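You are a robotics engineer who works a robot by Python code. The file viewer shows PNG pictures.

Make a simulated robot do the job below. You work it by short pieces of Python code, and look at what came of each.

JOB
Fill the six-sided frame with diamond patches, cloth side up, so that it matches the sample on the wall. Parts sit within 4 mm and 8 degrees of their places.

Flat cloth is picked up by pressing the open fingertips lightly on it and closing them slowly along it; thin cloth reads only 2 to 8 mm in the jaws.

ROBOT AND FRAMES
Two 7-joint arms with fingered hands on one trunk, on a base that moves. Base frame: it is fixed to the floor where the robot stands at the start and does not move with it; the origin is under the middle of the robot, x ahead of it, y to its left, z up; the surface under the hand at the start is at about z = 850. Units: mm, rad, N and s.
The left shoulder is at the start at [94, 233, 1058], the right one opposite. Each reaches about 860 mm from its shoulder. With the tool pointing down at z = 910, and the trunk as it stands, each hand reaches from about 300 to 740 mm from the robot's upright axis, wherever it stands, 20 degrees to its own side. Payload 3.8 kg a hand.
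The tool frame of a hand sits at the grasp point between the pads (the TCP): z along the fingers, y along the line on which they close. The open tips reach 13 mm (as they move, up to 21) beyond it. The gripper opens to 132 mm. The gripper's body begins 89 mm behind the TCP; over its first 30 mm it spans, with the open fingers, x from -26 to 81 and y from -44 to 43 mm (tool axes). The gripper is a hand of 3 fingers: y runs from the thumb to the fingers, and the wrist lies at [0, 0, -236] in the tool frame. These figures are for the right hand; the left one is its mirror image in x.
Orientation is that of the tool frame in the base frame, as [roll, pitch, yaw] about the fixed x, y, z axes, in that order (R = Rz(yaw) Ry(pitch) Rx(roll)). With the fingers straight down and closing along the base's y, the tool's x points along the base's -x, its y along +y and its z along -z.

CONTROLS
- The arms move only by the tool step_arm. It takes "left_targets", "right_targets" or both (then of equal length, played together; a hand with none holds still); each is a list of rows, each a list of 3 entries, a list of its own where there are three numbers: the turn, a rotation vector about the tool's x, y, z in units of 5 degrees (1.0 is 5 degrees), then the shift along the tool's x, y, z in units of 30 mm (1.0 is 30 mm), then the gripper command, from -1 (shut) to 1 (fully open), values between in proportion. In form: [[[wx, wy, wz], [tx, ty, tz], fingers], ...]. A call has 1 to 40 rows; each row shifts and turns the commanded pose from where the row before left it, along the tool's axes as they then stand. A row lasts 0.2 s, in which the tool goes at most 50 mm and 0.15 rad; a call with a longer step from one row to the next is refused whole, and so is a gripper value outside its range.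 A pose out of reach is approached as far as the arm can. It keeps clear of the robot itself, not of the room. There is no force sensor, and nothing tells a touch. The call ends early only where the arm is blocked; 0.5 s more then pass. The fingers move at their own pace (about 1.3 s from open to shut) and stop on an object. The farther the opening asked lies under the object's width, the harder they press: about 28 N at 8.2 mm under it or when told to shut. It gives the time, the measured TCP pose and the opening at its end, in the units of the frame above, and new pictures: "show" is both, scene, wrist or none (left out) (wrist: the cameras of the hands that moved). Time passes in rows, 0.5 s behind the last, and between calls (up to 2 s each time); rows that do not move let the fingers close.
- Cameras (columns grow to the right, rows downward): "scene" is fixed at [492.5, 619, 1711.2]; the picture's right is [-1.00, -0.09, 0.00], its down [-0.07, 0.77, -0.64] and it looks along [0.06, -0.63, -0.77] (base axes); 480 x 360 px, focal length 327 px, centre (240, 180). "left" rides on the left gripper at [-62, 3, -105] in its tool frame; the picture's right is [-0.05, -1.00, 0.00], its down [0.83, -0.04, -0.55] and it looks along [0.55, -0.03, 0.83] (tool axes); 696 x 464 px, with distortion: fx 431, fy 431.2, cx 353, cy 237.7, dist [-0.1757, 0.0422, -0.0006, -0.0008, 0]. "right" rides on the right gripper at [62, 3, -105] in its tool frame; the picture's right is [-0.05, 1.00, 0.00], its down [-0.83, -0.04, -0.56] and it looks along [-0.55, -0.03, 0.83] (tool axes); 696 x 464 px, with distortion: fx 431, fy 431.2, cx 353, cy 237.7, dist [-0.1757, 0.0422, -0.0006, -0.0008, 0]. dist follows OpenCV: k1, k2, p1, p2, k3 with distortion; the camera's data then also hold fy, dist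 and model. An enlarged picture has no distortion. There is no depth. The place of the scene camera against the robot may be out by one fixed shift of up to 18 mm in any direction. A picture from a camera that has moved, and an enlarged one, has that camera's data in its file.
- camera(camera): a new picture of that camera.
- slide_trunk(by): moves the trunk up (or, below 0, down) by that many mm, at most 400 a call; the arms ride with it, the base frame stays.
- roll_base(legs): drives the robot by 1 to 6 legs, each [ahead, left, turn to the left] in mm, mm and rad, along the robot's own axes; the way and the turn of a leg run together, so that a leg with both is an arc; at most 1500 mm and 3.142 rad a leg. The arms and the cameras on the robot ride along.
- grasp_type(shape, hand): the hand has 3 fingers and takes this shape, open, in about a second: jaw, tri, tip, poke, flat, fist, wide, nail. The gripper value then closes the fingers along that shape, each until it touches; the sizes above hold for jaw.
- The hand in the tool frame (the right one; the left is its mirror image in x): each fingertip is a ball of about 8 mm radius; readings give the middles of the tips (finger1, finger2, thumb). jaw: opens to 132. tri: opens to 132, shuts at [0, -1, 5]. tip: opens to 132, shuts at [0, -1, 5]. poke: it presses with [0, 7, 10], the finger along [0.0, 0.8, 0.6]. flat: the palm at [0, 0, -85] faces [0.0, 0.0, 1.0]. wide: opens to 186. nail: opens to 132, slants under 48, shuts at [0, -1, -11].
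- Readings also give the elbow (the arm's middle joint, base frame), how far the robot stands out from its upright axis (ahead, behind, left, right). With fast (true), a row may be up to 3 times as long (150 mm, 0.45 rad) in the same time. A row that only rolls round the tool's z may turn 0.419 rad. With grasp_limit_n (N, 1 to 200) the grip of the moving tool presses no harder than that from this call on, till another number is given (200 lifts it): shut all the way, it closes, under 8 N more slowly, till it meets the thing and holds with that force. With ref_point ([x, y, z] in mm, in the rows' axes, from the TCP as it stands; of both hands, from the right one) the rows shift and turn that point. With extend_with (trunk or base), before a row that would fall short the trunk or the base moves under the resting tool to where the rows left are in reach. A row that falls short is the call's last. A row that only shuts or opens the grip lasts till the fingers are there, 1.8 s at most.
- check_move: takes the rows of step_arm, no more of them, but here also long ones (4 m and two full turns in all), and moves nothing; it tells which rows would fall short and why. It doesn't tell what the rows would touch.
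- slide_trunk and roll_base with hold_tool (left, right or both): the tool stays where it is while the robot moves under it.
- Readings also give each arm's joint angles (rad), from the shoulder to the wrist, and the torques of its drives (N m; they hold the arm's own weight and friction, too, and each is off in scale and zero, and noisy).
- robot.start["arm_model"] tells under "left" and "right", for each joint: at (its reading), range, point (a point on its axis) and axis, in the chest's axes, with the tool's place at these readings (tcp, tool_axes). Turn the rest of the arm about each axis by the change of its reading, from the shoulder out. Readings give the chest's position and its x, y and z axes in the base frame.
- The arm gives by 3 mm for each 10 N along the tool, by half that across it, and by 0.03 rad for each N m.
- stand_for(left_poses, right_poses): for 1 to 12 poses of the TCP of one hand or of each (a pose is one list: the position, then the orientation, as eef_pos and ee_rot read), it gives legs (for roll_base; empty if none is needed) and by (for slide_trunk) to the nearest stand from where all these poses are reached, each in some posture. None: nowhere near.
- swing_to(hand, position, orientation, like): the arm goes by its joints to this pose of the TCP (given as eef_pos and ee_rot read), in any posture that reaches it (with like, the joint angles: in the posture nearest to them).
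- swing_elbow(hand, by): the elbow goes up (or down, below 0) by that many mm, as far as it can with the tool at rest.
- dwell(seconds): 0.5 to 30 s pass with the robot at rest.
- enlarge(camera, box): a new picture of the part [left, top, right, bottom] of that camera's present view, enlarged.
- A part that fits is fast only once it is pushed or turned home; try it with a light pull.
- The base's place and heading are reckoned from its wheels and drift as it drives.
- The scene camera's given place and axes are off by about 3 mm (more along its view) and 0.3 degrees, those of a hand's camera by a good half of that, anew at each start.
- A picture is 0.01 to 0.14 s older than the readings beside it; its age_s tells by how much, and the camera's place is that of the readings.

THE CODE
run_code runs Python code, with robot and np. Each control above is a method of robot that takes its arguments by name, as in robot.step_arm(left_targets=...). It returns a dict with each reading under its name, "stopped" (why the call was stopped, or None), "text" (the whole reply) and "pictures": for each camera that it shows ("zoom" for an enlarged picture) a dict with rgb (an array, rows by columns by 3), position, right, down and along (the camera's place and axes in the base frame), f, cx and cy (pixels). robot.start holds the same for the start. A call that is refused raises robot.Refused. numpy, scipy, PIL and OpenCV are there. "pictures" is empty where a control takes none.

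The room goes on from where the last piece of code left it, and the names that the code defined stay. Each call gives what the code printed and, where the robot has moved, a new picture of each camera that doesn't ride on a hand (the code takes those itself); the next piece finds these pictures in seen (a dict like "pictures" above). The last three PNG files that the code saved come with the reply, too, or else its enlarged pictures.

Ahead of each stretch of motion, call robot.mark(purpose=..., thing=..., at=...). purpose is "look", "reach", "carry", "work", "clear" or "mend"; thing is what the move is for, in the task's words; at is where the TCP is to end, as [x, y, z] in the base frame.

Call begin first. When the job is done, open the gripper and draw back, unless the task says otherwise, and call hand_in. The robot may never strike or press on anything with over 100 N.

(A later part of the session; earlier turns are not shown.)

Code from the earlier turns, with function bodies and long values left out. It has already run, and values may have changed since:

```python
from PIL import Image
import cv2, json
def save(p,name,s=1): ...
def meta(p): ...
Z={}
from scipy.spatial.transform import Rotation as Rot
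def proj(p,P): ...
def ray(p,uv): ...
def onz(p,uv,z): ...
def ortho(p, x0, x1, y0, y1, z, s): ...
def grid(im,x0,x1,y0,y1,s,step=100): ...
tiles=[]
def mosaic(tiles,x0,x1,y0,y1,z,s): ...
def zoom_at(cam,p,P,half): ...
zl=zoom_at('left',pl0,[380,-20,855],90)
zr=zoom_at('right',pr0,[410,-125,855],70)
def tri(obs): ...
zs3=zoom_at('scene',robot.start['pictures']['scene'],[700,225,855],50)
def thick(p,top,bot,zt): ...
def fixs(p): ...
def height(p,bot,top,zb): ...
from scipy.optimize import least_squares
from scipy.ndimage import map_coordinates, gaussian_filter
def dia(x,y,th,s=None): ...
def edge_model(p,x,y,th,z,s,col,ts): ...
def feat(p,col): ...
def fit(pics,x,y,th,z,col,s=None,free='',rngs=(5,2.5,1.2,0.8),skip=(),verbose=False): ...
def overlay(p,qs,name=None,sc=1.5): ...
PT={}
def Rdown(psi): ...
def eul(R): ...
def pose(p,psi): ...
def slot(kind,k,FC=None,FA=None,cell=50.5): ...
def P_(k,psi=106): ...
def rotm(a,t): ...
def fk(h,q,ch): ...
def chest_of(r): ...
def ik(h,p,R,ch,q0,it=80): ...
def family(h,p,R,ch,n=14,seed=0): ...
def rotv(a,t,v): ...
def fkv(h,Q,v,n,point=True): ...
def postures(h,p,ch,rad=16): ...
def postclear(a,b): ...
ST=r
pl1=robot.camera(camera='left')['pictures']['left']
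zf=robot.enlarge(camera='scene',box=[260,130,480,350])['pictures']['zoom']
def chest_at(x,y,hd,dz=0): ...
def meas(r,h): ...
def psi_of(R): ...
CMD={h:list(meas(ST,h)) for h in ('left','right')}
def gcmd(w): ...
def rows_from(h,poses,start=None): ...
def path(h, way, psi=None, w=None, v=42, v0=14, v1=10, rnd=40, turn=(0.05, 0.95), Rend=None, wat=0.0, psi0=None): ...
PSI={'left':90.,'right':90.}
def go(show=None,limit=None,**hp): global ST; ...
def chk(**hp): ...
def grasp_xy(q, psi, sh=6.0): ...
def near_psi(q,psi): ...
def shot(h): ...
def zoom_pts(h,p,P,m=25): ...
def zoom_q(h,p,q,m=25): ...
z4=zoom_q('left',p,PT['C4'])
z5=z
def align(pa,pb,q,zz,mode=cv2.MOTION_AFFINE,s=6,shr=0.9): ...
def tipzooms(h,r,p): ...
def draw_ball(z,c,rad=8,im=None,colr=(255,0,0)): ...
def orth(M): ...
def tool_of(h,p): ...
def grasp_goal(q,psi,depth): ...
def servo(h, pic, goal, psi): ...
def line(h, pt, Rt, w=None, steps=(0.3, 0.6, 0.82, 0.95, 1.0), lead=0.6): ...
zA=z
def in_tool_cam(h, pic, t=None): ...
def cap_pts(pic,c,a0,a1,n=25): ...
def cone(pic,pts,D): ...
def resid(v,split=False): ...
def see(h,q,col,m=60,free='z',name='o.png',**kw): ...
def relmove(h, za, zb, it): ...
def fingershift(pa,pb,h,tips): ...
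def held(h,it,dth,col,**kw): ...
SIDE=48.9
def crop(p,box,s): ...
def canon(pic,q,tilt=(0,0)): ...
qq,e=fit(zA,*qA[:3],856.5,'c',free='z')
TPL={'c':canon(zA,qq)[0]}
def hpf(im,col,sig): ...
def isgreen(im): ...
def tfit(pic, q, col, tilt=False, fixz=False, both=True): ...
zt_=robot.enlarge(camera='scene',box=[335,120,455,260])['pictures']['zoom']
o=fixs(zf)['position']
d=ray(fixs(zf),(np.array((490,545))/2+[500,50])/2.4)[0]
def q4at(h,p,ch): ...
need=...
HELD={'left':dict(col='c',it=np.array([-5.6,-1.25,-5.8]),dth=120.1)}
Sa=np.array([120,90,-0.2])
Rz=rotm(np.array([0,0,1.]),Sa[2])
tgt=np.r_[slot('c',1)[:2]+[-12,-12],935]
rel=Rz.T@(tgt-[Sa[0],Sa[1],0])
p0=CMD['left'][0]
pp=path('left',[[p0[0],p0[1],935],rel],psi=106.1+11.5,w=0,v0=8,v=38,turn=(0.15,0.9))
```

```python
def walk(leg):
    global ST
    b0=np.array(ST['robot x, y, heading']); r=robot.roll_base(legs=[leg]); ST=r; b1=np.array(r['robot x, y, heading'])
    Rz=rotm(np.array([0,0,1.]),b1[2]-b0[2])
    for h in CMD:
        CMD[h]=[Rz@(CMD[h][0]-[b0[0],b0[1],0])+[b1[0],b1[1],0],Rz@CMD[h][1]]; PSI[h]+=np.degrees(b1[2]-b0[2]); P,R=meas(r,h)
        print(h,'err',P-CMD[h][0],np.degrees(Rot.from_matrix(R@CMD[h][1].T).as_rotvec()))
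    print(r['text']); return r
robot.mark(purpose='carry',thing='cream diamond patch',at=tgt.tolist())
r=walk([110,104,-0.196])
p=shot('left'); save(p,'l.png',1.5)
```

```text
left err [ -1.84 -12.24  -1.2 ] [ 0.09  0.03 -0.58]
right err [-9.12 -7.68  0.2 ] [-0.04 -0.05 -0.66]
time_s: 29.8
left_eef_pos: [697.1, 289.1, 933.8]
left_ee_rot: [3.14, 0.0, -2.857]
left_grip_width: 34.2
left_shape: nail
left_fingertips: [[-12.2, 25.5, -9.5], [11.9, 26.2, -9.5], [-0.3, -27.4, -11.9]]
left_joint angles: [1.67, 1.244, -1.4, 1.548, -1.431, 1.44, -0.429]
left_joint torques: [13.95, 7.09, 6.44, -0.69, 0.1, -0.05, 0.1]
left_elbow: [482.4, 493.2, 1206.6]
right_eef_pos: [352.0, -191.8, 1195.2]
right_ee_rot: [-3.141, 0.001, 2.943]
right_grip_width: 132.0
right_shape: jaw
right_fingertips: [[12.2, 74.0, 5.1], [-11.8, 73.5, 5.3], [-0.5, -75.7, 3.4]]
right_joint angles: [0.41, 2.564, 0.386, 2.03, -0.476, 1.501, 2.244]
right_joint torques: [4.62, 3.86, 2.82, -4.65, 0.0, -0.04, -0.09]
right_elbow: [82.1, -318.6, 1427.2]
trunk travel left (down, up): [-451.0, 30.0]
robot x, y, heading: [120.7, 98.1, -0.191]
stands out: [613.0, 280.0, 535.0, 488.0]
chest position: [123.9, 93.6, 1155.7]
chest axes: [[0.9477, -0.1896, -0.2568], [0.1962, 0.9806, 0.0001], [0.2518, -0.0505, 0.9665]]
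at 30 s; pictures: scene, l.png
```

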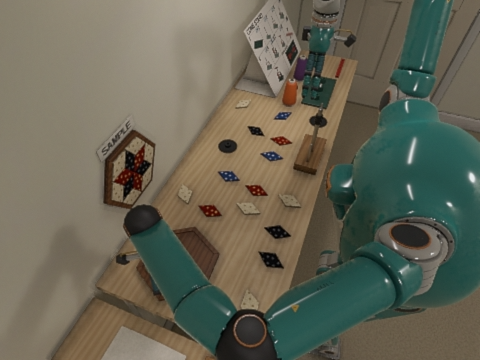

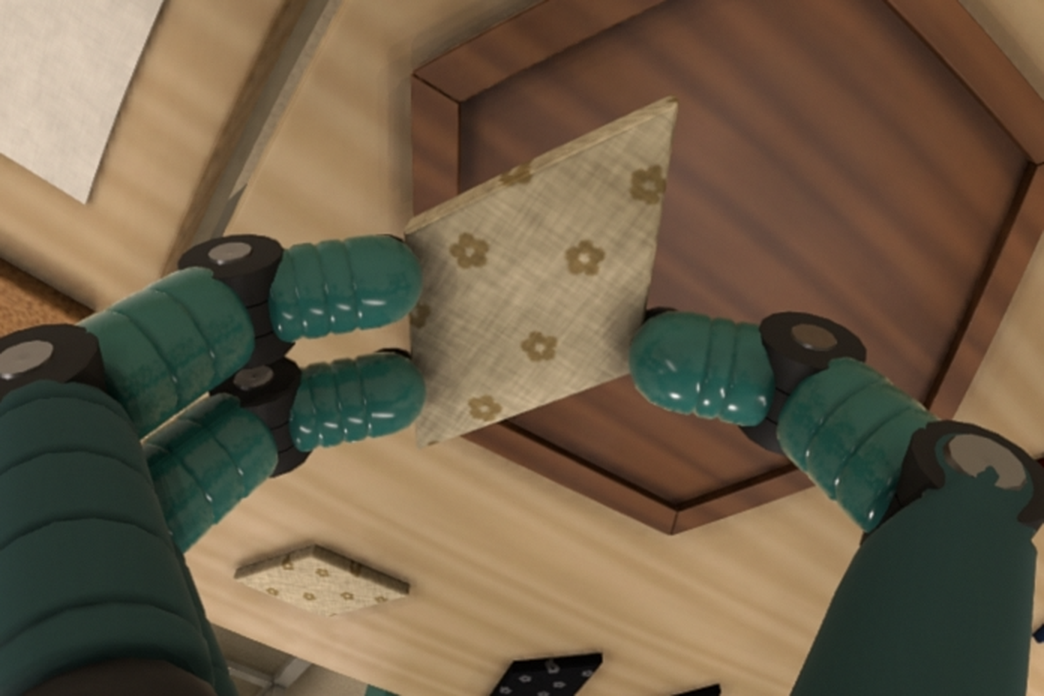

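```python
for h in CMD:
    P,R=meas(ST,h); a=psi_of(R); CMD[h]=[P,Rdown(a)]; PSI[h]=a
def hexV(f,ap): 
    a=f[2]+np.radians(60)*np.arange(6); return np.c_[f[0]+ap/np.cos(np.pi/6)*np.cos(a),f[1]+ap/np.cos(np.pi/6)*np.sin(a)]
def hex_model(f,ts):
    Ps=[];Ns=[];ids=[]
    for o,ap in enumerate((f[4],f[5])):
        V=hexV(f,ap)
        for i in range(6):
            a,b=V[i],V[(i+1)%6]; e=(b-a)/np.linalg.norm(b-a); Ps.append(np.c_[a+ts[:,None]*(b-a),np.full(len(ts),f[3])]); Ns.append(np.tile([e[1],-e[0],0],(len(ts),1))); ids+=[o*6+i]*len(ts)
    return np.vstack(Ps),np.vstack(Ns),np.array(ids)
def occl(pic,qs,grow=3):
    m=np.zeros(pic['rgb'].shape[:2],np.uint8)
    for q in qs:
        V=dia(q[0],q[1],q[2],SIDE+grow); uv=proj(pic,np.vstack([np.c_[V,np.full(4,q[3])],np.c_[V,np.full(4,q[3]-6)]]))
        if np.isfinite(uv).all(): cv2.fillConvexPoly(m,cv2.convexHull(np.clip(uv,-5000,5000).astype(np.int32)),1)
    return (m>0)|isgreen(pic['rgb'])
def ffit(pics,f,free=(0,1,2),rngs=(6,3,1.5,0.8),occ=(),name=None):
    if isinstance(pics,dict): pics=[pics]
    f=np.array(f,float); idx=list(free); ts=np.linspace(0.05,0.95,46)
    F=[gaussian_filter(np.log(p['rgb'].astype(float)[...,:2].sum(-1)+10),0.8) for p in pics]; O=[occl(p,occ) for p in pics]
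    for rng in rngs:
        obs=[]
        for p,im,oc in zip(pics,F,O):
            P,N,ids=hex_model(f,ts); ds=np.linspace(-rng,rng,41); h=0.25*max(1,np.linalg.norm(P[0]-p['position'])/p['f']*3)
            def smp(dd,im=im,o=1):
                uv=np.nan_to_num(proj(p,P[:,None]+N[:,None]*dd[None,:,None]),nan=-99)-0.5; return map_coordinates(im,[uv[...,1],uv[...,0]],order=o,cval=np.nan)
            g=smp(ds+h)-smp(ds-h); ok=~np.isnan(g).any(1)&(np.nan_to_num(smp(ds,oc.astype(float),0),nan=1).max(1)<.5)
            ok&=(ids<6)|(((p['position']-P)*N).sum(1)<-3); g=np.nan_to_num(g)*ok[:,None]
            gs=np.vstack([gaussian_filter(g[ids==i],(1.5,0.5),mode='nearest') for i in range(12)]); k=gs.argmax(1); ok&=(k>0)&(k<40)&(gs.max(1)>0.04)
            obs.append((p,np.nan_to_num(proj(p,P+N*ds[k][:,None])),ok))
        def res(v):
            ff=f.copy(); ff[idx]=v; P,N,ids=hex_model(ff,ts); out=[]
            for p,uv,ok in obs:
                d=ray(p,uv[ok]); o=p['position']; Q=o+d*((ff[3]-o[2])/d[:,2:3]); out.append(((Q-P[ok])*N[ok]).sum(1))
            return np.concatenate(out)
        f[idx]=least_squares(res,f[idx],loss='cauchy',f_scale=max(0.15,rng/8),x_scale=np.array([1,1,.02,1,1,1])[idx]).x
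    e=res(f[idx]); I=np.concatenate([ids[ok] for _,_,ok in obs])
    print('frame',f[[0,1,3,4,5]],np.degrees(f[2]).round(2),{int(i):(int((I==i).sum()),round(float(np.median(e[I==i])),2)) for i in np.unique(I)})
    if name:
        p=pics[0]; im=cv2.resize(p['rgb'],None,fx=1.5,fy=1.5,interpolation=cv2.INTER_CUBIC); P,_,_=hex_model(f,np.linspace(0,1,15))
        for uv in proj(p,P)*1.5-.5:
            if np.isfinite(uv).all() and np.abs(uv).max()<5000: cv2.circle(im,(int(uv[0]*16),int(uv[1]*16)),20,(0,255,255),-1,cv2.LINE_AA,4)
        Image.fromarray(im).save(name)
    return f
fs=ffit([fixs(zs3),fixs(Z['a'])],[694,221,np.radians(16.1),860.5,87.7,100.3],free=(0,1,2,4,5),name='a.png')
for k in ('R1','K1','C1','R2'):
    for t in tiles:
        uv=proj(fixs(t),np.c_[dia(*PT[k][:3]),np.full(4,856)])
        if (uv>12).all() and (uv<[468,348]).all(): print(k,fit(fixs(t),*PT[k][:3],856,k[0].lower(),free='s',rngs=(4,2.5,1.5)))
def full(h): return robot.enlarge(camera=h,box=[0,0,696,464])['pictures']['zoom']
def inhand(h,pic=None):
    H=HELD[h]; p=pic or shot(h); P,R=tool_of(h,p); c=P+R@H['it']; q=np.array([c[0],c[1],np.radians(psi_of(R)-H['dth']),c[2]])
    z=zoom_q(h,p,q,40); q,cc,tl=tfit(z,q,H['col'],tilt=True,both=not H.get('known')); H['known']=True
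    H['it']=R.T@(np.r_[q[:2],q[3]]-P); H['dth']=(psi_of(R)-np.degrees(q[2]))%360; print('in hand',H['it'],round(H['dth'],2),'tilt',tl,cc); return q,p,z
qh,p,z=inhand('left')
f1=ffit(p,fs,free=(0,1,2,3),rngs=(10,6,3,1.5,1),occ=[qh],name='b.png'); pF1=p
```

```text
frame [694.08 221.32 860.5   88.1  101.04] 16.01 {0: (92, -0.01), 1: (92, -0.1), 2: (92, 0.04), 3: (92, 0.1), 4: (92, -0.05), 5: (92, -0.07), 9: (92, -0.08), 10: (92, -0.0), 11: (92, 0.31)}
R1 (array([631.  ,  42.88,  -0.35, 856.  ,  48.15]), (0.04, 116))
K1 (array([434.97, 193.11,  -0.53, 856.  ,  48.6 ]), (0.03, 113))
R2 (array([489.93, -51.59,  -0.41, 856.  ,  47.99]), (0.07, 115))
in hand [-5.66 -0.45 -4.4 ] 120.0 tilt [ 0.9 -4. ] 0.88
frame [690.79 215.52 860.73  88.1  101.04] 15.73 {0: (26, 0.01), 1: (10, 0.65), 2: (39, -0.02), 3: (21, -0.14), 4: (43, -0.03), 5: (34, -0.21), 7: (15, 0.65), 8: (40, -0.02), 9: (23, 0.01), 10: (35, 0.09), 11: (17, 0.04)}
at 30 s; pictures: a.png, b.png
```

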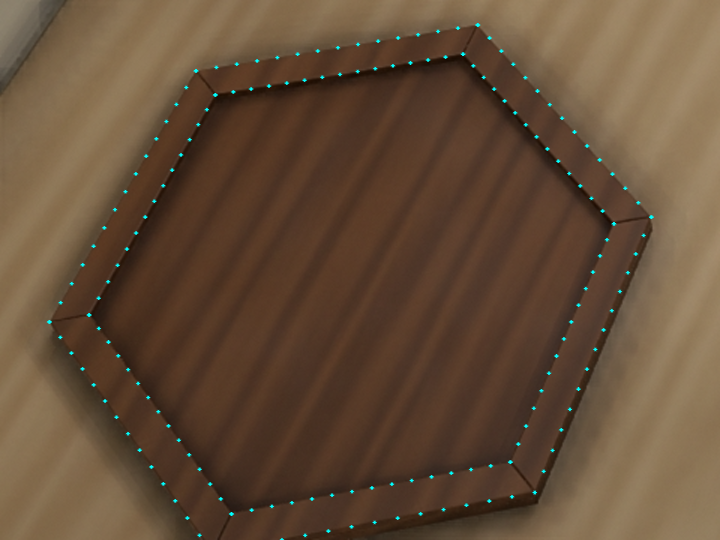

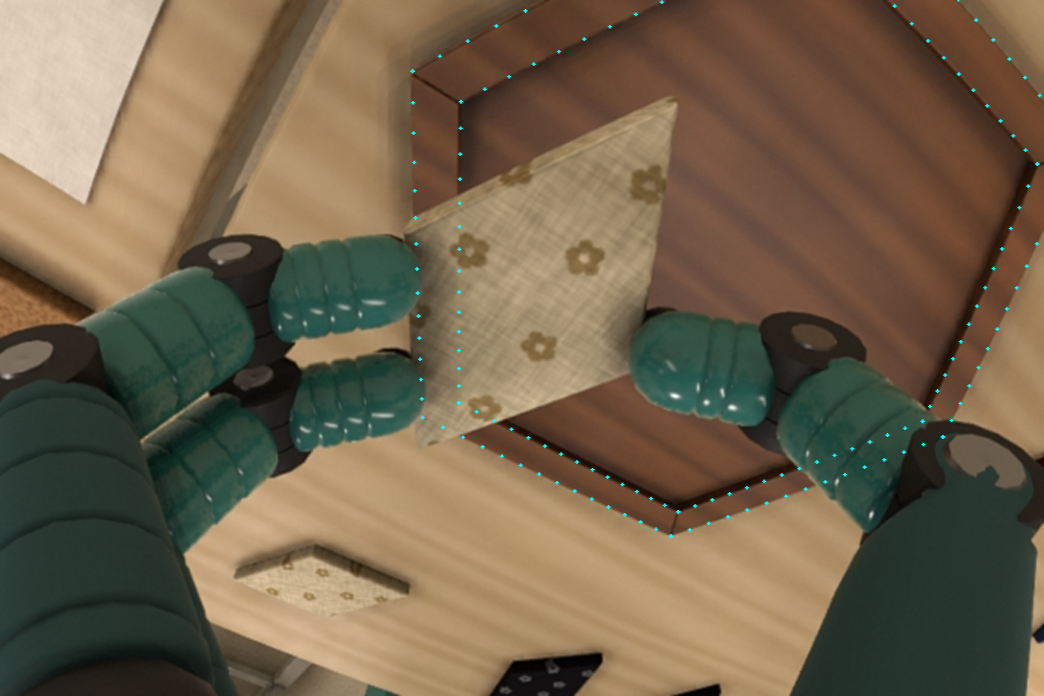

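```python
zc_=zoom_pts('left',p,np.c_[hexV(f1,88.1)[3:4],[860]],35); save(zc_,'a.png',1.2)
DEP=4.5; RC,RS=76.2,44.2
def slotq(f,s):
    k=int(s[1])
    if s[0]=='k': a=f[2]+np.radians(60*k-30); r=RS; th=a
    else: a=f[2]+np.radians(60*k); r=RC; th=a+np.pi/2
    return np.array([f[0]+r*np.cos(a),f[1]+r*np.sin(a),th,f[3]-DEP+6,SIDE])
def patchR(th,tl=(0,0)):
    c,s=np.cos(th),np.sin(th); t=np.radians(tl); ex=np.array([c,s,t[0]]); ey=np.array([-s,c,t[1]]); return orth(np.c_[ex,ey,np.cross(ex,ey)])
def inhand(h,pic=None,quiet=False):
    H=HELD[h]; p=pic or shot(h); P,R=tool_of(h,p); c=P+R@H['it']; q=np.array([c[0],c[1],np.radians(psi_of(R)-H['dth']),c[2]])
    z=zoom_q(h,p,q,40); q,cc,tl=tfit(z,q,H['col'],tilt=True,both=not H.get('known')); H['known']=True
    H['it']=R.T@(np.r_[q[:2],q[3]]-P); H['dth']=(psi_of(R)-np.degrees(q[2]))%360; H['R']=R.T@patchR(q[2],tl); H['cc']=cc
    if not quiet: print('in hand',H['it'],round(H['dth'],2),'tilt',tl,cc)
    return q,p,z
def place_cmd(h,pic,qh,qs,up):
    # commanded pose that puts the held patch level, 'up' mm over its place qs (both as this picture has them)
    H=HELD[h]; P,R=tool_of(h,pic); th=qs[2]+np.pi*np.round((qh[2]-qs[2])/np.pi)
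    Rg=patchR(th)@H['R'].T; Pg=np.array([qs[0],qs[1],qs[3]+up])-Rg@H['it']
    print('to go',np.r_[qs[:2]-qh[:2],qs[3]+up-qh[3]],'turn',np.degrees(th-qh[2]).round(2))
    return CMD[h][0]+Pg-P,Rg@R.T@CMD[h][1]
qh,p,z=inhand('left'); qs=slotq(f1,'j1'); pt,Rt=place_cmd('left',p,qh,qs,9)
robot.mark(purpose='carry',thing='cream diamond patch',at=(pt-[0,0,8]).tolist())
r=go(left=line('left',pt,Rt,steps=(0.2,0.48,0.73,0.9,1.0),lead=0.73))
qh,p,z=inhand('left')
f2=ffit(p,f1,free=(0,1,2,3),rngs=(4,2,1.2,0.8),occ=[qh],name='b.png'); print(slotq(f2,'j1')-qh)
```

```text
in hand [-5.66 -0.44 -4.39] 120.0 tilt [ 0.9 -4. ] 0.88
to go [  6.19  -1.83 -66.96] turn -0.54
left n 5 pos [705.3 287.5 866.7] err [ 2.  -0.1 -0.1] rot err [0.11 0.11 0.13] psi 105.8 w 34.3 tips [[-12.2, 25.5, -9.5], [11.7, 25.4, -10.0], [-0.3, -27.4, -11.9]] q [1.59, 1.14, -1.454, 1.485, -1.541, 1.374, -0.405] elbow [499.4, 472.7, 1173.4]
in hand [-5.38 -0.65 -4.01] 120.09 tilt [-0.3  0.9] 0.88
frame [690.93 215.03 859.79  88.1  101.04] 15.91 {0: (35, -0.06), 1: (19, 0.28), 2: (46, -0.07), 3: (12, 0.64), 5: (4, 0.93), 7: (23, 0.03), 8: (37, 0.04)}
[-0.94  1.09  3.14 -8.04  0.  ]
at 31 s; pictures: scene, a.png, b.png
```

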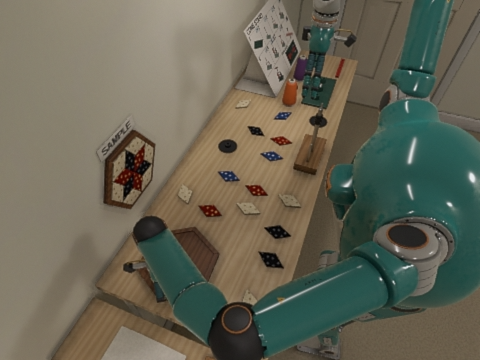

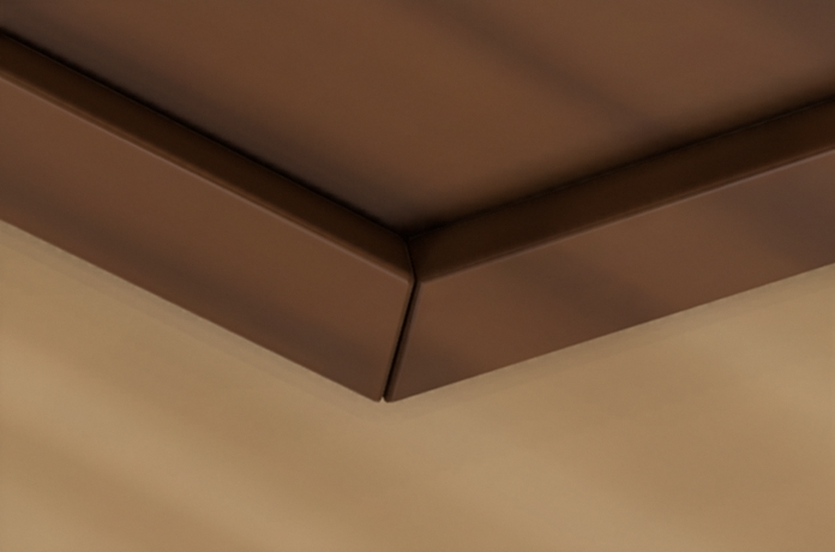

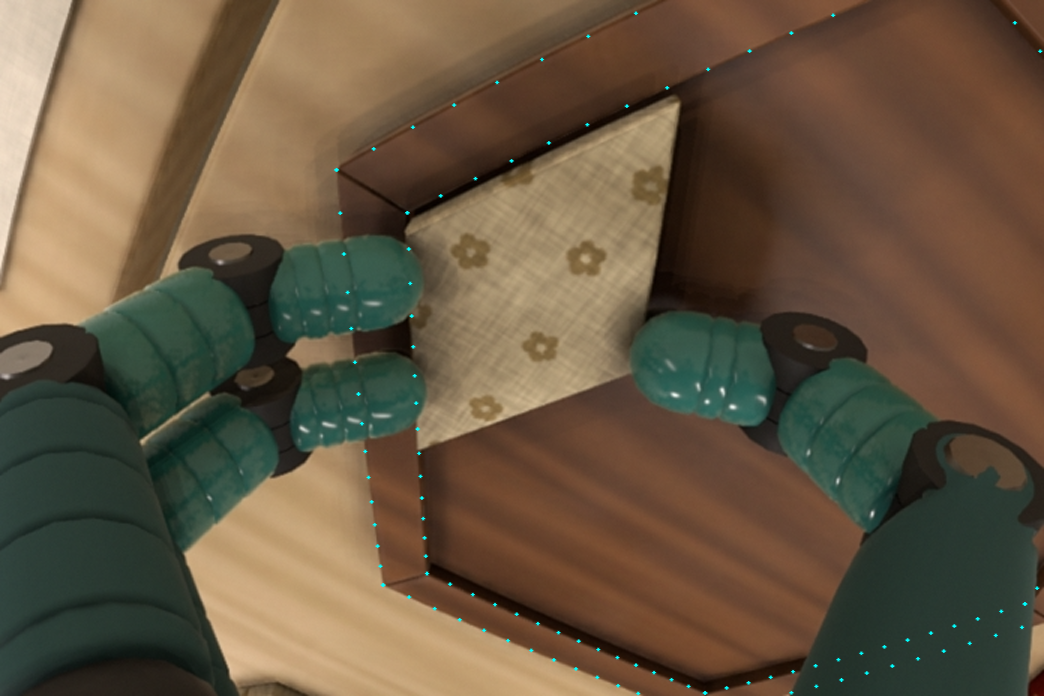

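```python
print('depth',thick(zc_,np.array((415,280))/1.2,np.array((405,235))/1.2,f1[3]))
def quads(h): return [robot.enlarge(camera=h,box=b)['pictures']['zoom'] for b in ([0,0,360,240],[336,0,696,240],[0,224,360,464],[336,224,696,464])]
Q4=quads('left')
f3=ffit(Q4,f2,free=(0,1,2,3),rngs=(2,1.2,0.8),occ=[qh]); print(slotq(f3,'j1')-qh)
f4=ffit(Q4,f2,free=(0,1,2,3,5),rngs=(2,1.2,0.8),occ=[qh],name='b.png'); print(slotq(f4,'j1')-qh)
f5=ffit(pF1,f1,free=(0,1,2,3,5),rngs=(2,1.2,0.8),occ=[np.r_[701,294,np.radians(166),938,SIDE]])
save(z,'a.png',1.5)
```

```text
depth (np.float64(4.800000000000001), np.float64(1.5631815390111503))
frame [691.59 214.86 860.43  88.1  101.04] 15.83 {0: (39, -0.39), 1: (19, 0.45), 2: (52, -0.24), 3: (13, 0.45), 4: (4, 0.67), 5: (6, 0.11), 7: (29, 0.1), 8: (52, 0.04), 9: (11, -0.02)}
[-0.17  0.9   3.14 -7.4   0.  ]
frame [691.64 214.76 860.33  88.1  101.27] 15.81 {0: (19, -0.08), 1: (19, 0.56), 2: (52, -0.02), 3: (13, 0.58), 4: (4, 0.68), 5: (6, 0.07), 7: (28, 0.01), 8: (52, 0.03), 9: (11, -0.09)}
[-0.08  0.78  3.14 -7.49  0.  ]
frame [690.76 215.49 860.64  88.1  101.14] 15.72 {0: (26, 0.03), 1: (9, 0.71), 2: (39, 0.02), 3: (21, -0.08), 4: (43, 0.03), 5: (34, -0.16), 7: (14, 0.6), 8: (40, -0.06), 9: (23, -0.03), 10: (35, 0.08), 11: (17, -0.03)}
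at 31 s; pictures: b.png, a.png
```

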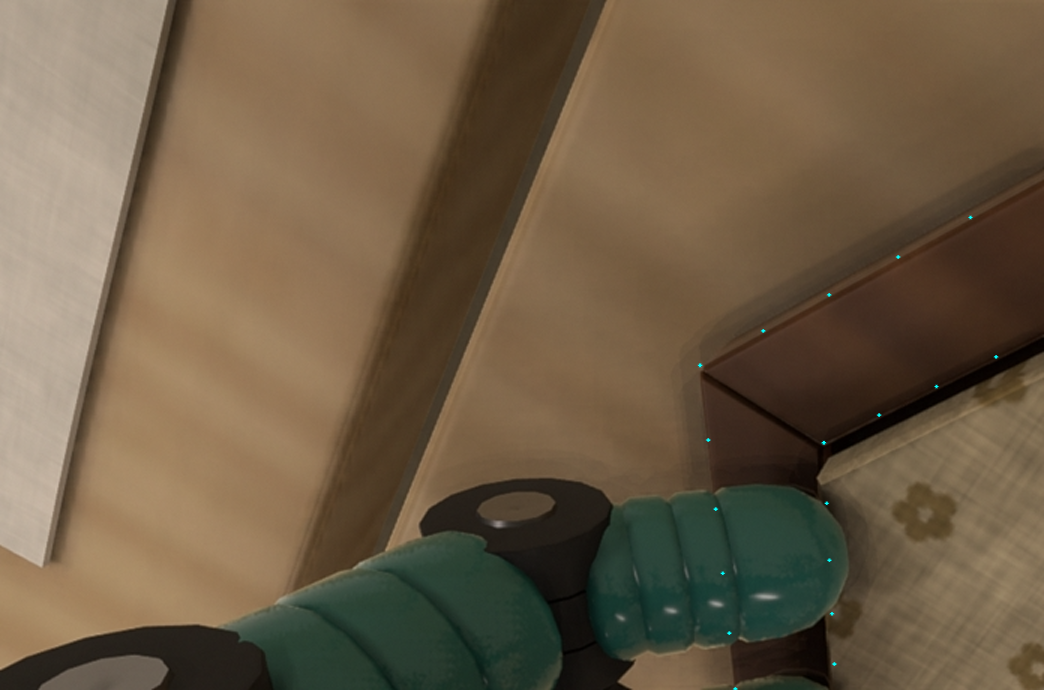

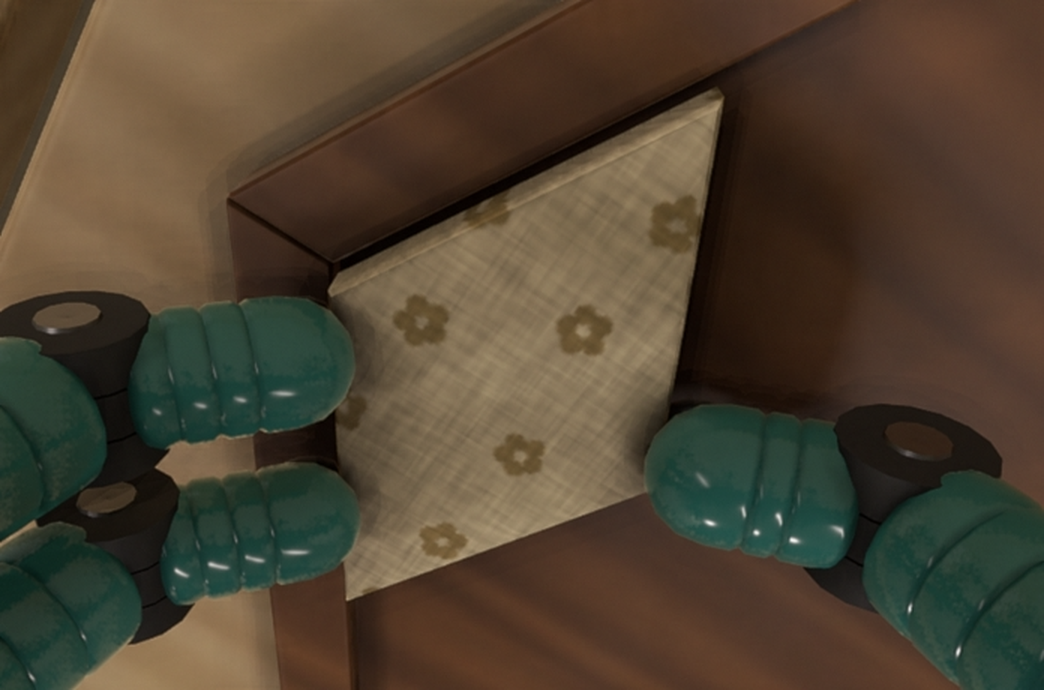

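```python
DEP=4.8
qs=slotq(f3,'j1'); pt,Rt=place_cmd('left',p,qh,qs,1.2)
r=go(left=line('left',pt,Rt,steps=(0.3,0.7,1.0),lead=0.3))
qh,p,z=inhand('left'); Q4=quads('left')
f3=ffit(Q4,f3,free=(0,1,2,3),rngs=(3,1.5,0.8),occ=[qh]); print(slotq(f3,'j1')-qh); save(z,'a.png',1.5)
```

```text
to go [-0.17  0.9  -6.5 ] turn -0.05
left n 3 pos [703.9 287.5 859.8] err [ 0.8 -1.  -0.5] rot err [-0.05  0.11  0.1 ] psi 105.7 w 34.3 tips [[-12.2, 25.5, -9.5], [11.7, 25.4, -10.0], [-0.1, -27.5, -12.1]] q [1.571, 1.15, -1.449, 1.491, -1.539, 1.347, -0.414] elbow [495.8, 478.7, 1173.0]
in hand [-5.26 -0.77 -3.77] 120.16 tilt [-0.4  0.1] 0.87
frame [690.93 215.48 861.13  88.1  101.04] 15.7 {0: (18, -0.09), 1: (21, 0.46), 2: (52, -0.23), 3: (11, 0.35), 4: (3, 0.4), 5: (1, -0.29), 7: (29, 0.06), 8: (51, 0.06), 9: (11, -0.02)}
[ 0.87  0.31  3.14 -1.23  0.  ]
at 32 s; pictures: scene, a.png
```

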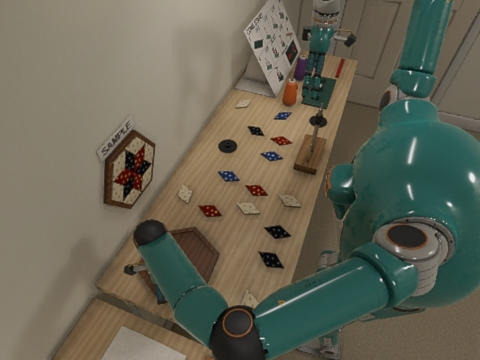

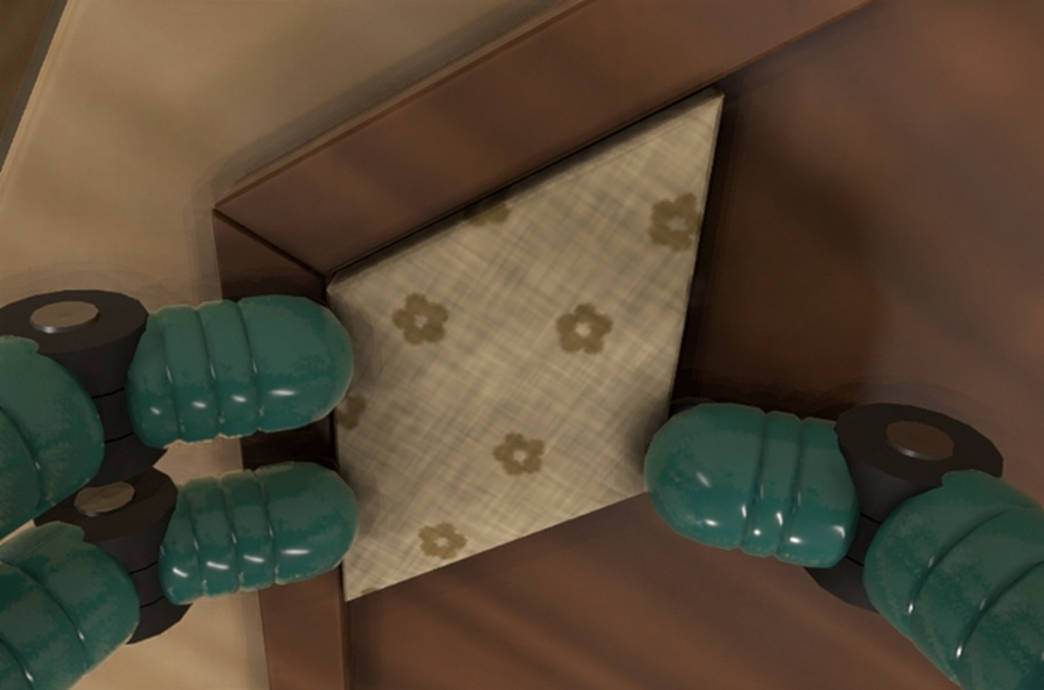

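```python
PLACED={}
def to_frame(f,q):
    c,s=np.cos(f[2]),np.sin(f[2]); d=q[:2]-f[:2]; return np.array([c*d[0]+s*d[1],-s*d[0]+c*d[1],q[2]-f[2],q[3]-f[3]])
def from_frame(f,u):
    c,s=np.cos(f[2]),np.sin(f[2]); return np.array([f[0]+c*u[0]-s*u[1],f[1]+s*u[0]+c*u[1],u[2]+f[2],f[3]-DEP+6,SIDE])
def release(h,s,f,qh,shift=(0,0,0),w=45):
    p0,R0=CMD[h]; col=HELD[h]['col']
    robot.mark(purpose='clear',thing=NAME[col],at=(p0+shift).tolist())
    rows=[(p0+shift,R0,0)] if np.linalg.norm(shift)>0 else []
    r=go(**{h:rows+[(p0+shift,R0,w)]})
    p=shot(h); z=zoom_q(h,p,qh,60); q,cc,tl=tfit(z,qh,col,tilt=True,both=False)
    occ=[q]+[from_frame(f,v[1]) for v in PLACED.values()]
    f=ffit(quads(h),f,free=(0,1,2,3),rngs=(3,1.5,0.8),occ=occ); d=q-slotq(f,s); d[2]=np.degrees((d[2]+np.pi/2)%np.pi-np.pi/2)
    print('placed',s,'off (x,y,deg,z)',d[:4],'tilt',tl,cc); PLACED[s]=(col,to_frame(f,q)); save(z,'a.png',1.5); return f,q
NAME={'c':'cream diamond patch','r':'red diamond patch','k':'black diamond patch'}
FL,q=release('left','j1',f3,qh,shift=np.array([0.6,0.2,-0.3]))
```

```text
left n 2 pos [704.5 288.4 859.5] err [ 0.8 -0.3 -0.5] rot err [-0.01  0.18  0.16] psi 105.7 w 47.8 tips [[-12.4, 31.2, -9.6], [12.2, 30.8, -10.7], [0.7, -31.7, -11.9]] q [1.573, 1.147, -1.449, 1.485, -1.539, 1.349, -0.417] elbow [496.3, 472.7, 1170.5]
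frame [692.3  216.27 861.86  88.1  101.04] 15.73 {0: (18, -0.09), 1: (19, 0.46), 2: (52, -0.27), 3: (12, 0.47), 5: (2, -0.4), 7: (29, 0.06), 8: (52, 0.02), 9: (10, 0.04)}
placed j1 off (x,y,deg,z) [ 0.25 -0.66 -0.16  1.11] tilt [-0.7  0.2] 0.92
at 34 s; pictures: scene, a.png
```

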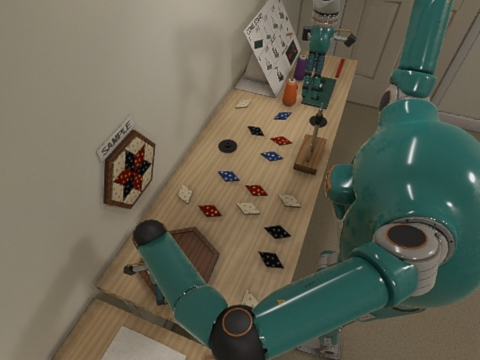

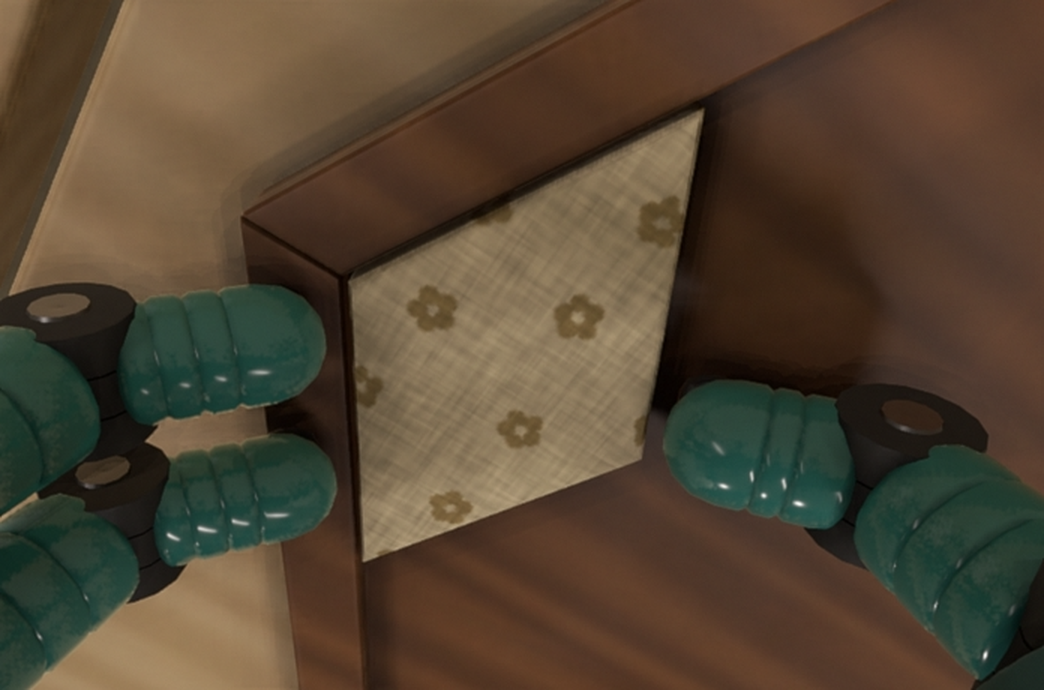

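```python
DEP=3.9
def remap(q,fa,fb):
    u=to_frame(fa,q); o=from_frame(fb,u); o[3]=856.5; return o
FL=np.array([691.3,215.3,np.radians(15.78),860.8,88.1,101.1])
PW={k:remap(v,fs,FL) for k,v in PT.items() if k!='C5'}
def reach(h,k,psi,hov=24,ztr=897,via=(),dry=False):
    q=PW[k]; goal,ps=grasp_goal(q,psi,hov); p0=CMD[h][0]
    pp=path(h,[[p0[0],p0[1],ztr]]+list(via)+[[goal[0],goal[1],max(ztr,goal[2]+15)],goal],psi=ps,w=48,rnd=22,v0=10,turn=(0.1,0.9),wat=0.05)
    r=chk(**{h:pp})
    if dry or 'every row is in reach' not in r['text']: return pp
    robot.mark(purpose='reach',thing=NAME[k[0].lower()],at=(goal-[0,0,hov+6]).tolist())
    return go(**{h:pp})
def look(h,k,m=50,name='o.png',both=True):
    q=PW[k]; col=k[0].lower(); p=shot(h); z=zoom_q(h,p,q,m)
    if col in TPL: q,e,_=tfit(z,q,col,both=both)
    else: q,e=fit(z,*q[:4],col,free='z',rngs=(6,3,1.5,0.8))
    PW[k]=q; P,R=tool_of(h,z); it=R.T@(np.r_[q[:2],q[3]]-P)
    print(k,q[[0,1,3]],round(np.degrees(q[2]),1),e,'in tool',it,'psi-th',round((psi_of(R)-np.degrees(q[2]))%180,2))
    if name: overlay(z,[q],name)
    return q,z,it
r=reach('left','C1',165)
q,z,it=look('left','C1')
```

```text
12 rows: every row is in reach
left fingertips at the last pose, as now bent (base frame): [[458.0, 345.0, 892.0], [452.0, 322.0, 892.0], [516.0, 317.0, 893.0]]
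left n 12 pos [485.4 325.4 881.4] err [1.6 0.7 0.9] rot err [-0.05  0.05  0.02] psi 164.5 w 49.0 tips [[-12.3, 32.7, -9.9], [11.5, 32.6, -10.3], [0.3, -32.5, -11.9]] q [1.466, 1.658, -1.436, 2.417, -1.648, 1.223, 1.038] elbow [386.6, 587.3, 1221.3]
C1 [483.73 318.4  856.64] -75.0 0.97 in tool [ 5.27 -1.8  24.57] psi-th 59.49
at 37 s; pictures: scene, o.png
```

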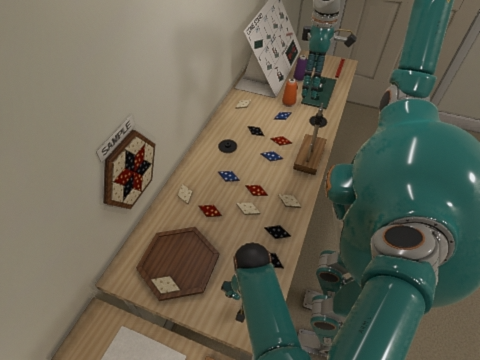

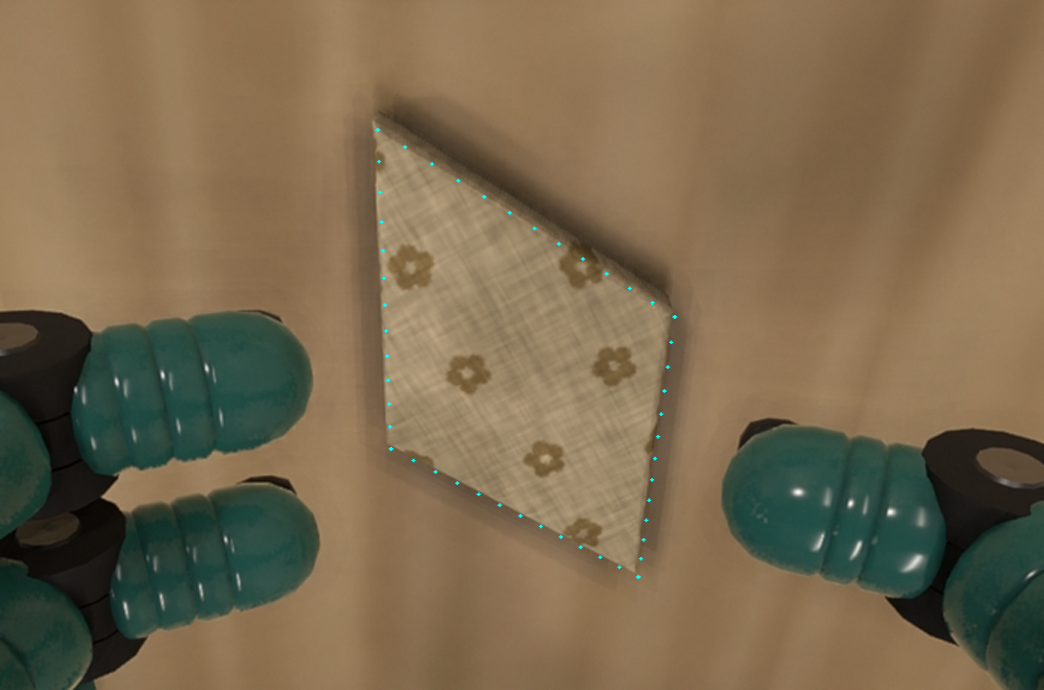

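```python
def edge_offsets(pic,q,col):
    V=dia(q[0],q[1],q[2]); f=feat(pic,col); out={}; gm=isgreen(pic['rgb']).astype(float)
    for i in range(4):
        a,b=V[i],V[(i+1)%4]; e=(b-a)/np.linalg.norm(b-a); n=np.array([e[1],-e[0]])
        if (pic['position'][:2]-a)@n>-3: continue
        ts=np.linspace(.1,.9,40); ds=np.linspace(-1.6,1.6,65); P=a+ts[:,None]*(b-a); P=np.concatenate([P[:,None]+ds[None,:,None]*n,np.full((40,65,1),q[3])],-1)
        uv=proj(pic,P)-.5; v=map_coordinates(f,[uv[...,1],uv[...,0]],order=1); ok=map_coordinates(gm,[uv[...,1],uv[...,0]],order=0).max(1)<.5
        o=[]
        for sl in (slice(0,20),slice(20,40)):
            g=-np.gradient(np.median(v[sl][ok[sl]],0)) if ok[sl].sum()>4 else None; o.append(np.nan if g is None else round(ds[np.argmax(g)],2))
        out[i]=o
    return out
zC1,qC1=z,q
for nm,pic,qi in (('C1',zC1,qC1),('zA',zA,qq),('z5',z5,[409.5,-121.85,-0.263,856.8]),('z4',z4,[380.4,-16.6,-0.535,856.5]),('zr',zr,[413.3,-124.4,-0.263,852.2]),('zl',zl,[381.07,-19.5,-0.536,854.8])):
    q_,c_,_=tfit(pic,qi,'c',both=False); print(nm,c_,edge_offsets(pic,q_,'c'))
```

```text
C1 0.97 {0: [np.float64(-0.6), np.float64(-0.9)], 2: [np.float64(0.55), np.float64(0.55)], 3: [np.float64(-0.5), np.float64(-0.4)]}
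zA 1.0 {1: [np.float64(0.15), np.float64(-0.05)], 2: [np.float64(0.0), np.float64(0.0)], 3: [np.float64(0.05), np.float64(-0.1)]}
z5 0.98 {1: [np.float64(0.2), np.float64(0.15)], 2: [np.float64(0.1), np.float64(0.15)], 3: [np.float64(0.2), np.float64(0.1)]}
z4 0.95 {1: [np.float64(-0.5), np.float64(-0.55)], 2: [np.float64(0.3), np.float64(0.3)]}
zr 0.98 {0: [np.float64(-1.15), np.float64(-1.15)], 1: [np.float64(-0.15), np.float64(-0.15)]}
zl 0.97 {2: [np.float64(0.2), np.float64(0.2)], 3: [np.float64(-0.25), np.float64(-0.25)]}
at 37 s; pictures: none, as the robot has not moved
```

```python
def shiftq(q,d):
    c,s=np.cos(q[2]),np.sin(q[2]); o=np.array(q,float).copy(); o[:2]+=[c*d[0]-s*d[1],s*d[0]+c*d[1]]; return o
TPL['c']=canon(zA,shiftq(qq,(-0.67,-0.36)))[0]
PLACED['j1']=('c',shiftq(PLACED['j1'][1],(-0.67,-0.36)))
def descend(h,k,z,depth=-6.4):
    goal,ps=grasp_goal(PW[k],PSI[h],depth); pt,Rt=servo(h,z,goal,ps)
    return go(**{h:line(h,pt,Rt,steps=(0.3,0.62,0.87,1.0),lead=0.55)})
q,z,it=look('left','C1',name=None,both=False)
r=descend('left','C1',z)
q,z,it=look('left','C1',both=False)
```

```text
C1 [483.23 318.97 856.66] -75.0 0.97 in tool [ 4.85 -1.16 24.55] psi-th 59.48
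left n 4 pos [486.  326.2 850.6] err [1.6 0.5 1. ] rot err [ 0.07  0.17 -0.1 ] psi 165.0 w 49.0 tips [[-12.3, 32.7, -9.9], [11.5, 32.6, -10.3], [0.3, -32.5, -11.9]] q [1.452, 1.616, -1.525, 2.391, -1.74, 1.168, 1.072] elbow [396.7, 582.4, 1209.9]
C1 [485.16 318.73 856.52] -75.4 0.97 in tool [ 7.71 -0.85 -5.97] psi-th 60.32
at 38 s; pictures: scene, o.png
```

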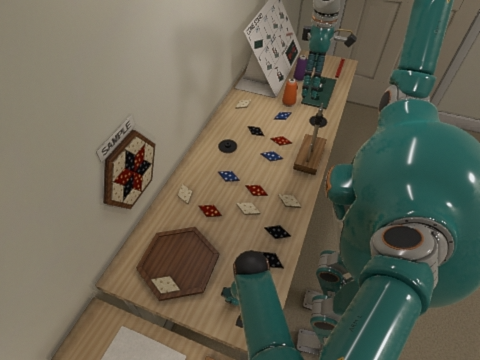

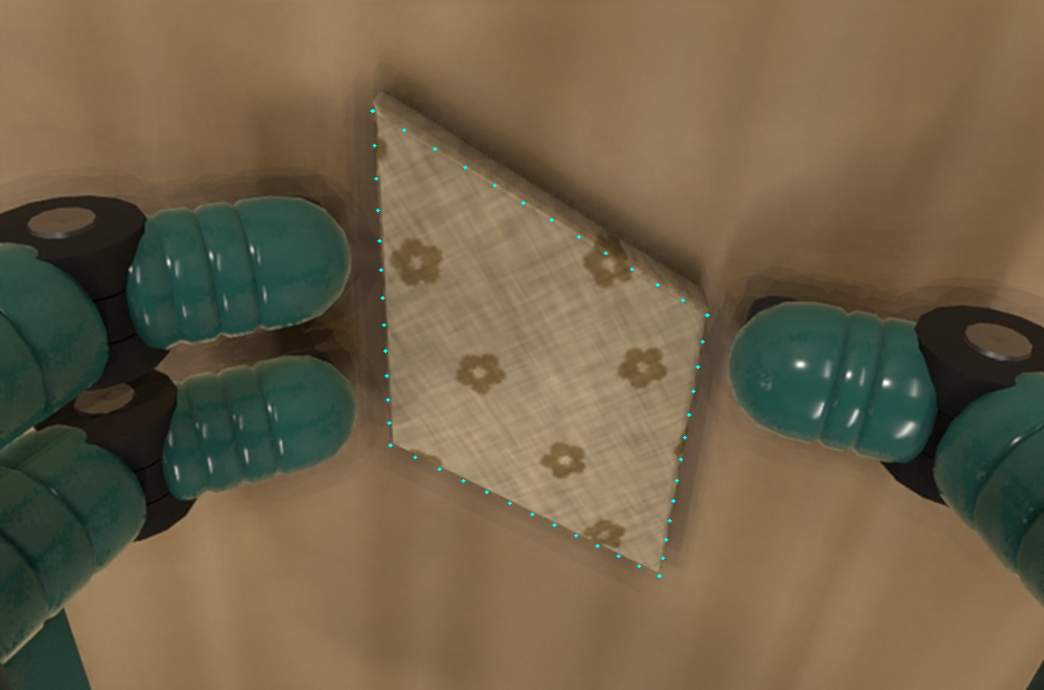

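```python
def grip(h,k,z,depth=-6.4,force=4,tol=0.9):
    goal,ps=grasp_goal(PW[k],PSI[h],depth); pt,Rt=servo(h,z,goal,ps); d=pt-CMD[h][0]; rows=[]
    if np.abs(d[:2]).max()>1.4 or abs(d[2])>tol*0.7: rows=[(pt,Rt,48)]
    else: pt,Rt=CMD[h]
    r=go(**{h:rows+[(pt,Rt,0)]},limit=force)
    q,z,it=look(h,k,name=None,both=False); P,R=tool_of(h,z)
    HELD[h]=dict(col=k[0].lower(),it=it,dth=(psi_of(R)-np.degrees(q[2]))%360,known=True); return r
def lift(h,ds=(0.8,1.8,3.5,7,12)):
    p0,R0=CMD[h]; robot.mark(purpose='carry',thing=NAME[HELD[h]['col']],at=(p0+[0,0,ds[-1]]).tolist())
    r=go(**{h:[(p0+[0,0,d],R0,0) for d in ds]}); qh,p,z=inhand(h); save(z,'a.png',1.5); return r
r=grip('left','C1',z)
r=lift('left')
```

```text
left n 2 pos [485.3 325.5 850. ] err [1.2 1.5 0.9] rot err [ 0.12  0.12 -0.12] psi 164.7 w 36.1 tips [[-11.8, 24.9, -10.8], [12.1, 25.2, -10.9], [-0.7, -28.1, -11.8]] q [1.449, 1.618, -1.522, 2.4, -1.749, 1.161, 1.073] elbow [394.6, 582.2, 1210.0]
C1 [485.54 318.91 856.18] -75.3 0.92 in tool [ 6.35 -1.25 -5.91] psi-th 59.89
left n 5 pos [486.2 323.9 861.6] err [ 2.1 -0.1  0.5] rot err [ 0.12  0.12 -0.12] psi 164.7 w 35.7 tips [[-11.3, 26.2, -11.1], [12.6, 26.5, -11.2], [0.0, -27.2, -11.4]] q [1.47, 1.634, -1.503, 2.409, -1.712, 1.182, 1.063] elbow [391.1, 583.8, 1215.9]
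in hand [ 6.56 -0.61 -4.69] 239.83 tilt [1.1 1.1] 0.91
at 41 s; pictures: scene, a.png
```

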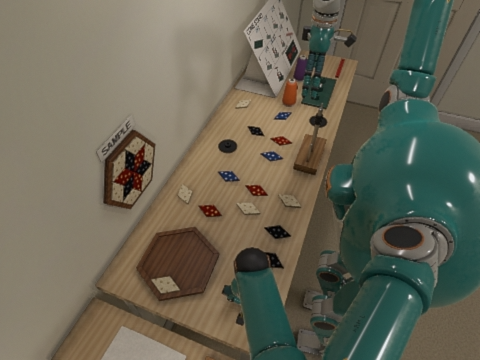

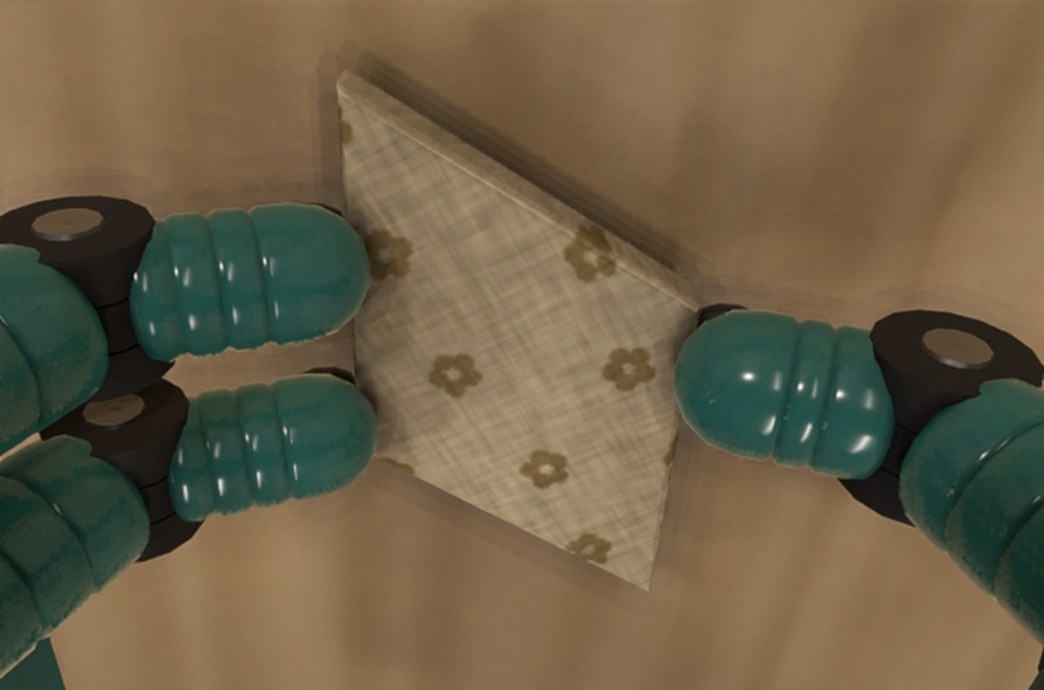

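```python
def carry(h,s,psi,up=11,ztr=893,via=(),dry=False,bias=(0,0)):
    H=HELD[h]; qs=slotq(FW[h],s); th=qs[2]+np.pi*np.round((np.radians(psi-H['dth'])-qs[2])/np.pi); ps=np.degrees(th)+H['dth']
    Rg=patchR(th)@H['R'].T; Pg=np.array([qs[0]+bias[0],qs[1]+bias[1],qs[3]+up])-Rg@H['it']+BIAS[h]; p0=CMD[h][0]
    pp=path(h,[[p0[0],p0[1],ztr]]+list(via)+[[Pg[0],Pg[1],ztr],Pg],psi=ps,Rend=Rg,w=0,rnd=18,v0=12,v=38,v1=8,turn=(0.06,0.9))
    r=chk(**{h:pp})
    if dry or 'every row is in reach' not in r['text']: return pp
    robot.mark(purpose='carry',thing=NAME[H['col']],at=(Pg-[0,0,up-1]).tolist())
    return go(**{h:pp})
def neighbours(s):
    k=int(s[1])
    return [f'k{k}',f'k{(k+1)%6}'] if s[0]=='j' else [f'j{(k-1)%6}',f'j{k}',f'k{(k-1)%6}',f'k{(k+1)%6}']
def gaps(q,f,s,others):
    # least gap from each edge of the patch to the rim or the neighbour beside it
    V=dia(q[0],q[1],q[2],WS); out=[]
    for i in range(4):
        a,b=V[i],V[(i+1)%4]; m=(a+b)/2; e=(b-a)/np.linalg.norm(b-a); n=np.array([e[1],-e[0]]); best=None
        for j in range(6):
            an=f[2]+np.radians(30+60*j); nn=np.array([np.cos(an),np.sin(an)])
            if nn@n>0.9 and f[4]-(m-f[:2])@nn<8: best=('rim',[f[4]-(x-f[:2])@nn for x in (a,b)])
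        for nm,o in others.items():
            W=dia(o[0],o[1],o[2],WS)
            for j in range(4):
                c,d=W[j],W[(j+1)%4]
                if np.linalg.norm((c+d)/2-m)<10:
                    ee=(d-c)/np.linalg.norm(d-c); nn=np.array([ee[1],-ee[0]]); best=(nm,[(x-c)@nn for x in (a,b)])
        out.append((int(round(np.degrees(np.arctan2(n[1],n[0])))),)+((best[0],np.round(best[1],1).tolist()) if best else ('free',)))
    return out
WS=49.3
def survey(h,s,name='b.png',rngs=(5,2.5,1.2,0.8)):
    qh,p,z=inhand(h); f=FW[h]; occ=[qh]+[from_frame(f,v[1]) for v in PLACED.values()]
    f=ffit(p,f,free=(0,1,2,3),rngs=rngs[:2],occ=occ,name=None) if rngs[0]>3 else f
    occ=[qh]+[from_frame(f,v[1]) for v in PLACED.values()]
    f=ffit(quads(h),f,free=(0,1,2,3),rngs=(2.5,1.2,0.8),occ=occ)
    oth={k:from_frame(f,v[1]) for k,v in PLACED.items()}
    d=slotq(f,s)-qh; d[2]=np.degrees((d[2]+np.pi/2)%np.pi-np.pi/2); print('to place',d[:4],'gaps',gaps(qh,f,s,oth))
    if name:
        im=overlay(p,list(oth.values())+[slotq(f,s)]); Image.fromarray(im).save(name)
    return qh,p,f
FW={'left':FL.copy()}; BIAS={'left':np.array([-1.,0,0]),'right':np.zeros(3)}
r=carry('left','j0',166)
qh,p,f=survey('left','j0')
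```

```text
12 rows: every row is in reach
left fingertips at the last pose, as now bent (base frame): [[744.0, 261.0, 881.0], [738.0, 238.0, 881.0], [792.0, 236.0, 881.0]]
left n 12 pos [766.4 243.4 869.9] err [1.8 0.8 0.6] rot err [ 0.17 -0.1   0.06] psi 165.6 w 35.7 tips [[-11.3, 26.2, -11.1], [12.6, 26.5, -11.2], [0.0, -27.2, -11.4]] q [1.641, 0.904, -1.443, 1.058, -1.454, 1.401, 0.438] elbow [525.7, 401.2, 1160.0]
in hand [ 7.19 -0.71 -3.43] 239.74 tilt [0.4 0.7] 0.84
frame [690.06 216.56 859.55  88.1  101.1 ] 15.64 {3: (14, 0.19), 4: (46, 0.01), 5: (16, 0.02), 9: (12, -0.18), 10: (46, -0.02), 11: (33, -0.03)}
frame [689.9  215.96 859.29  88.1  101.1 ] 15.67 {0: (26, -0.05), 3: (16, 0.62), 4: (53, -0.1), 5: (17, 0.07), 9: (13, 0.03), 10: (52, -0.02), 11: (34, 0.06)}
to place [ -1.35   0.4   -0.16 -10.87] gaps [(-14, 'rim', [-0.8, -0.6]), (46, 'rim', [0.1, 0.2]), (166, 'free'), (-134, 'free')]
at 44 s; pictures: scene, b.png
```

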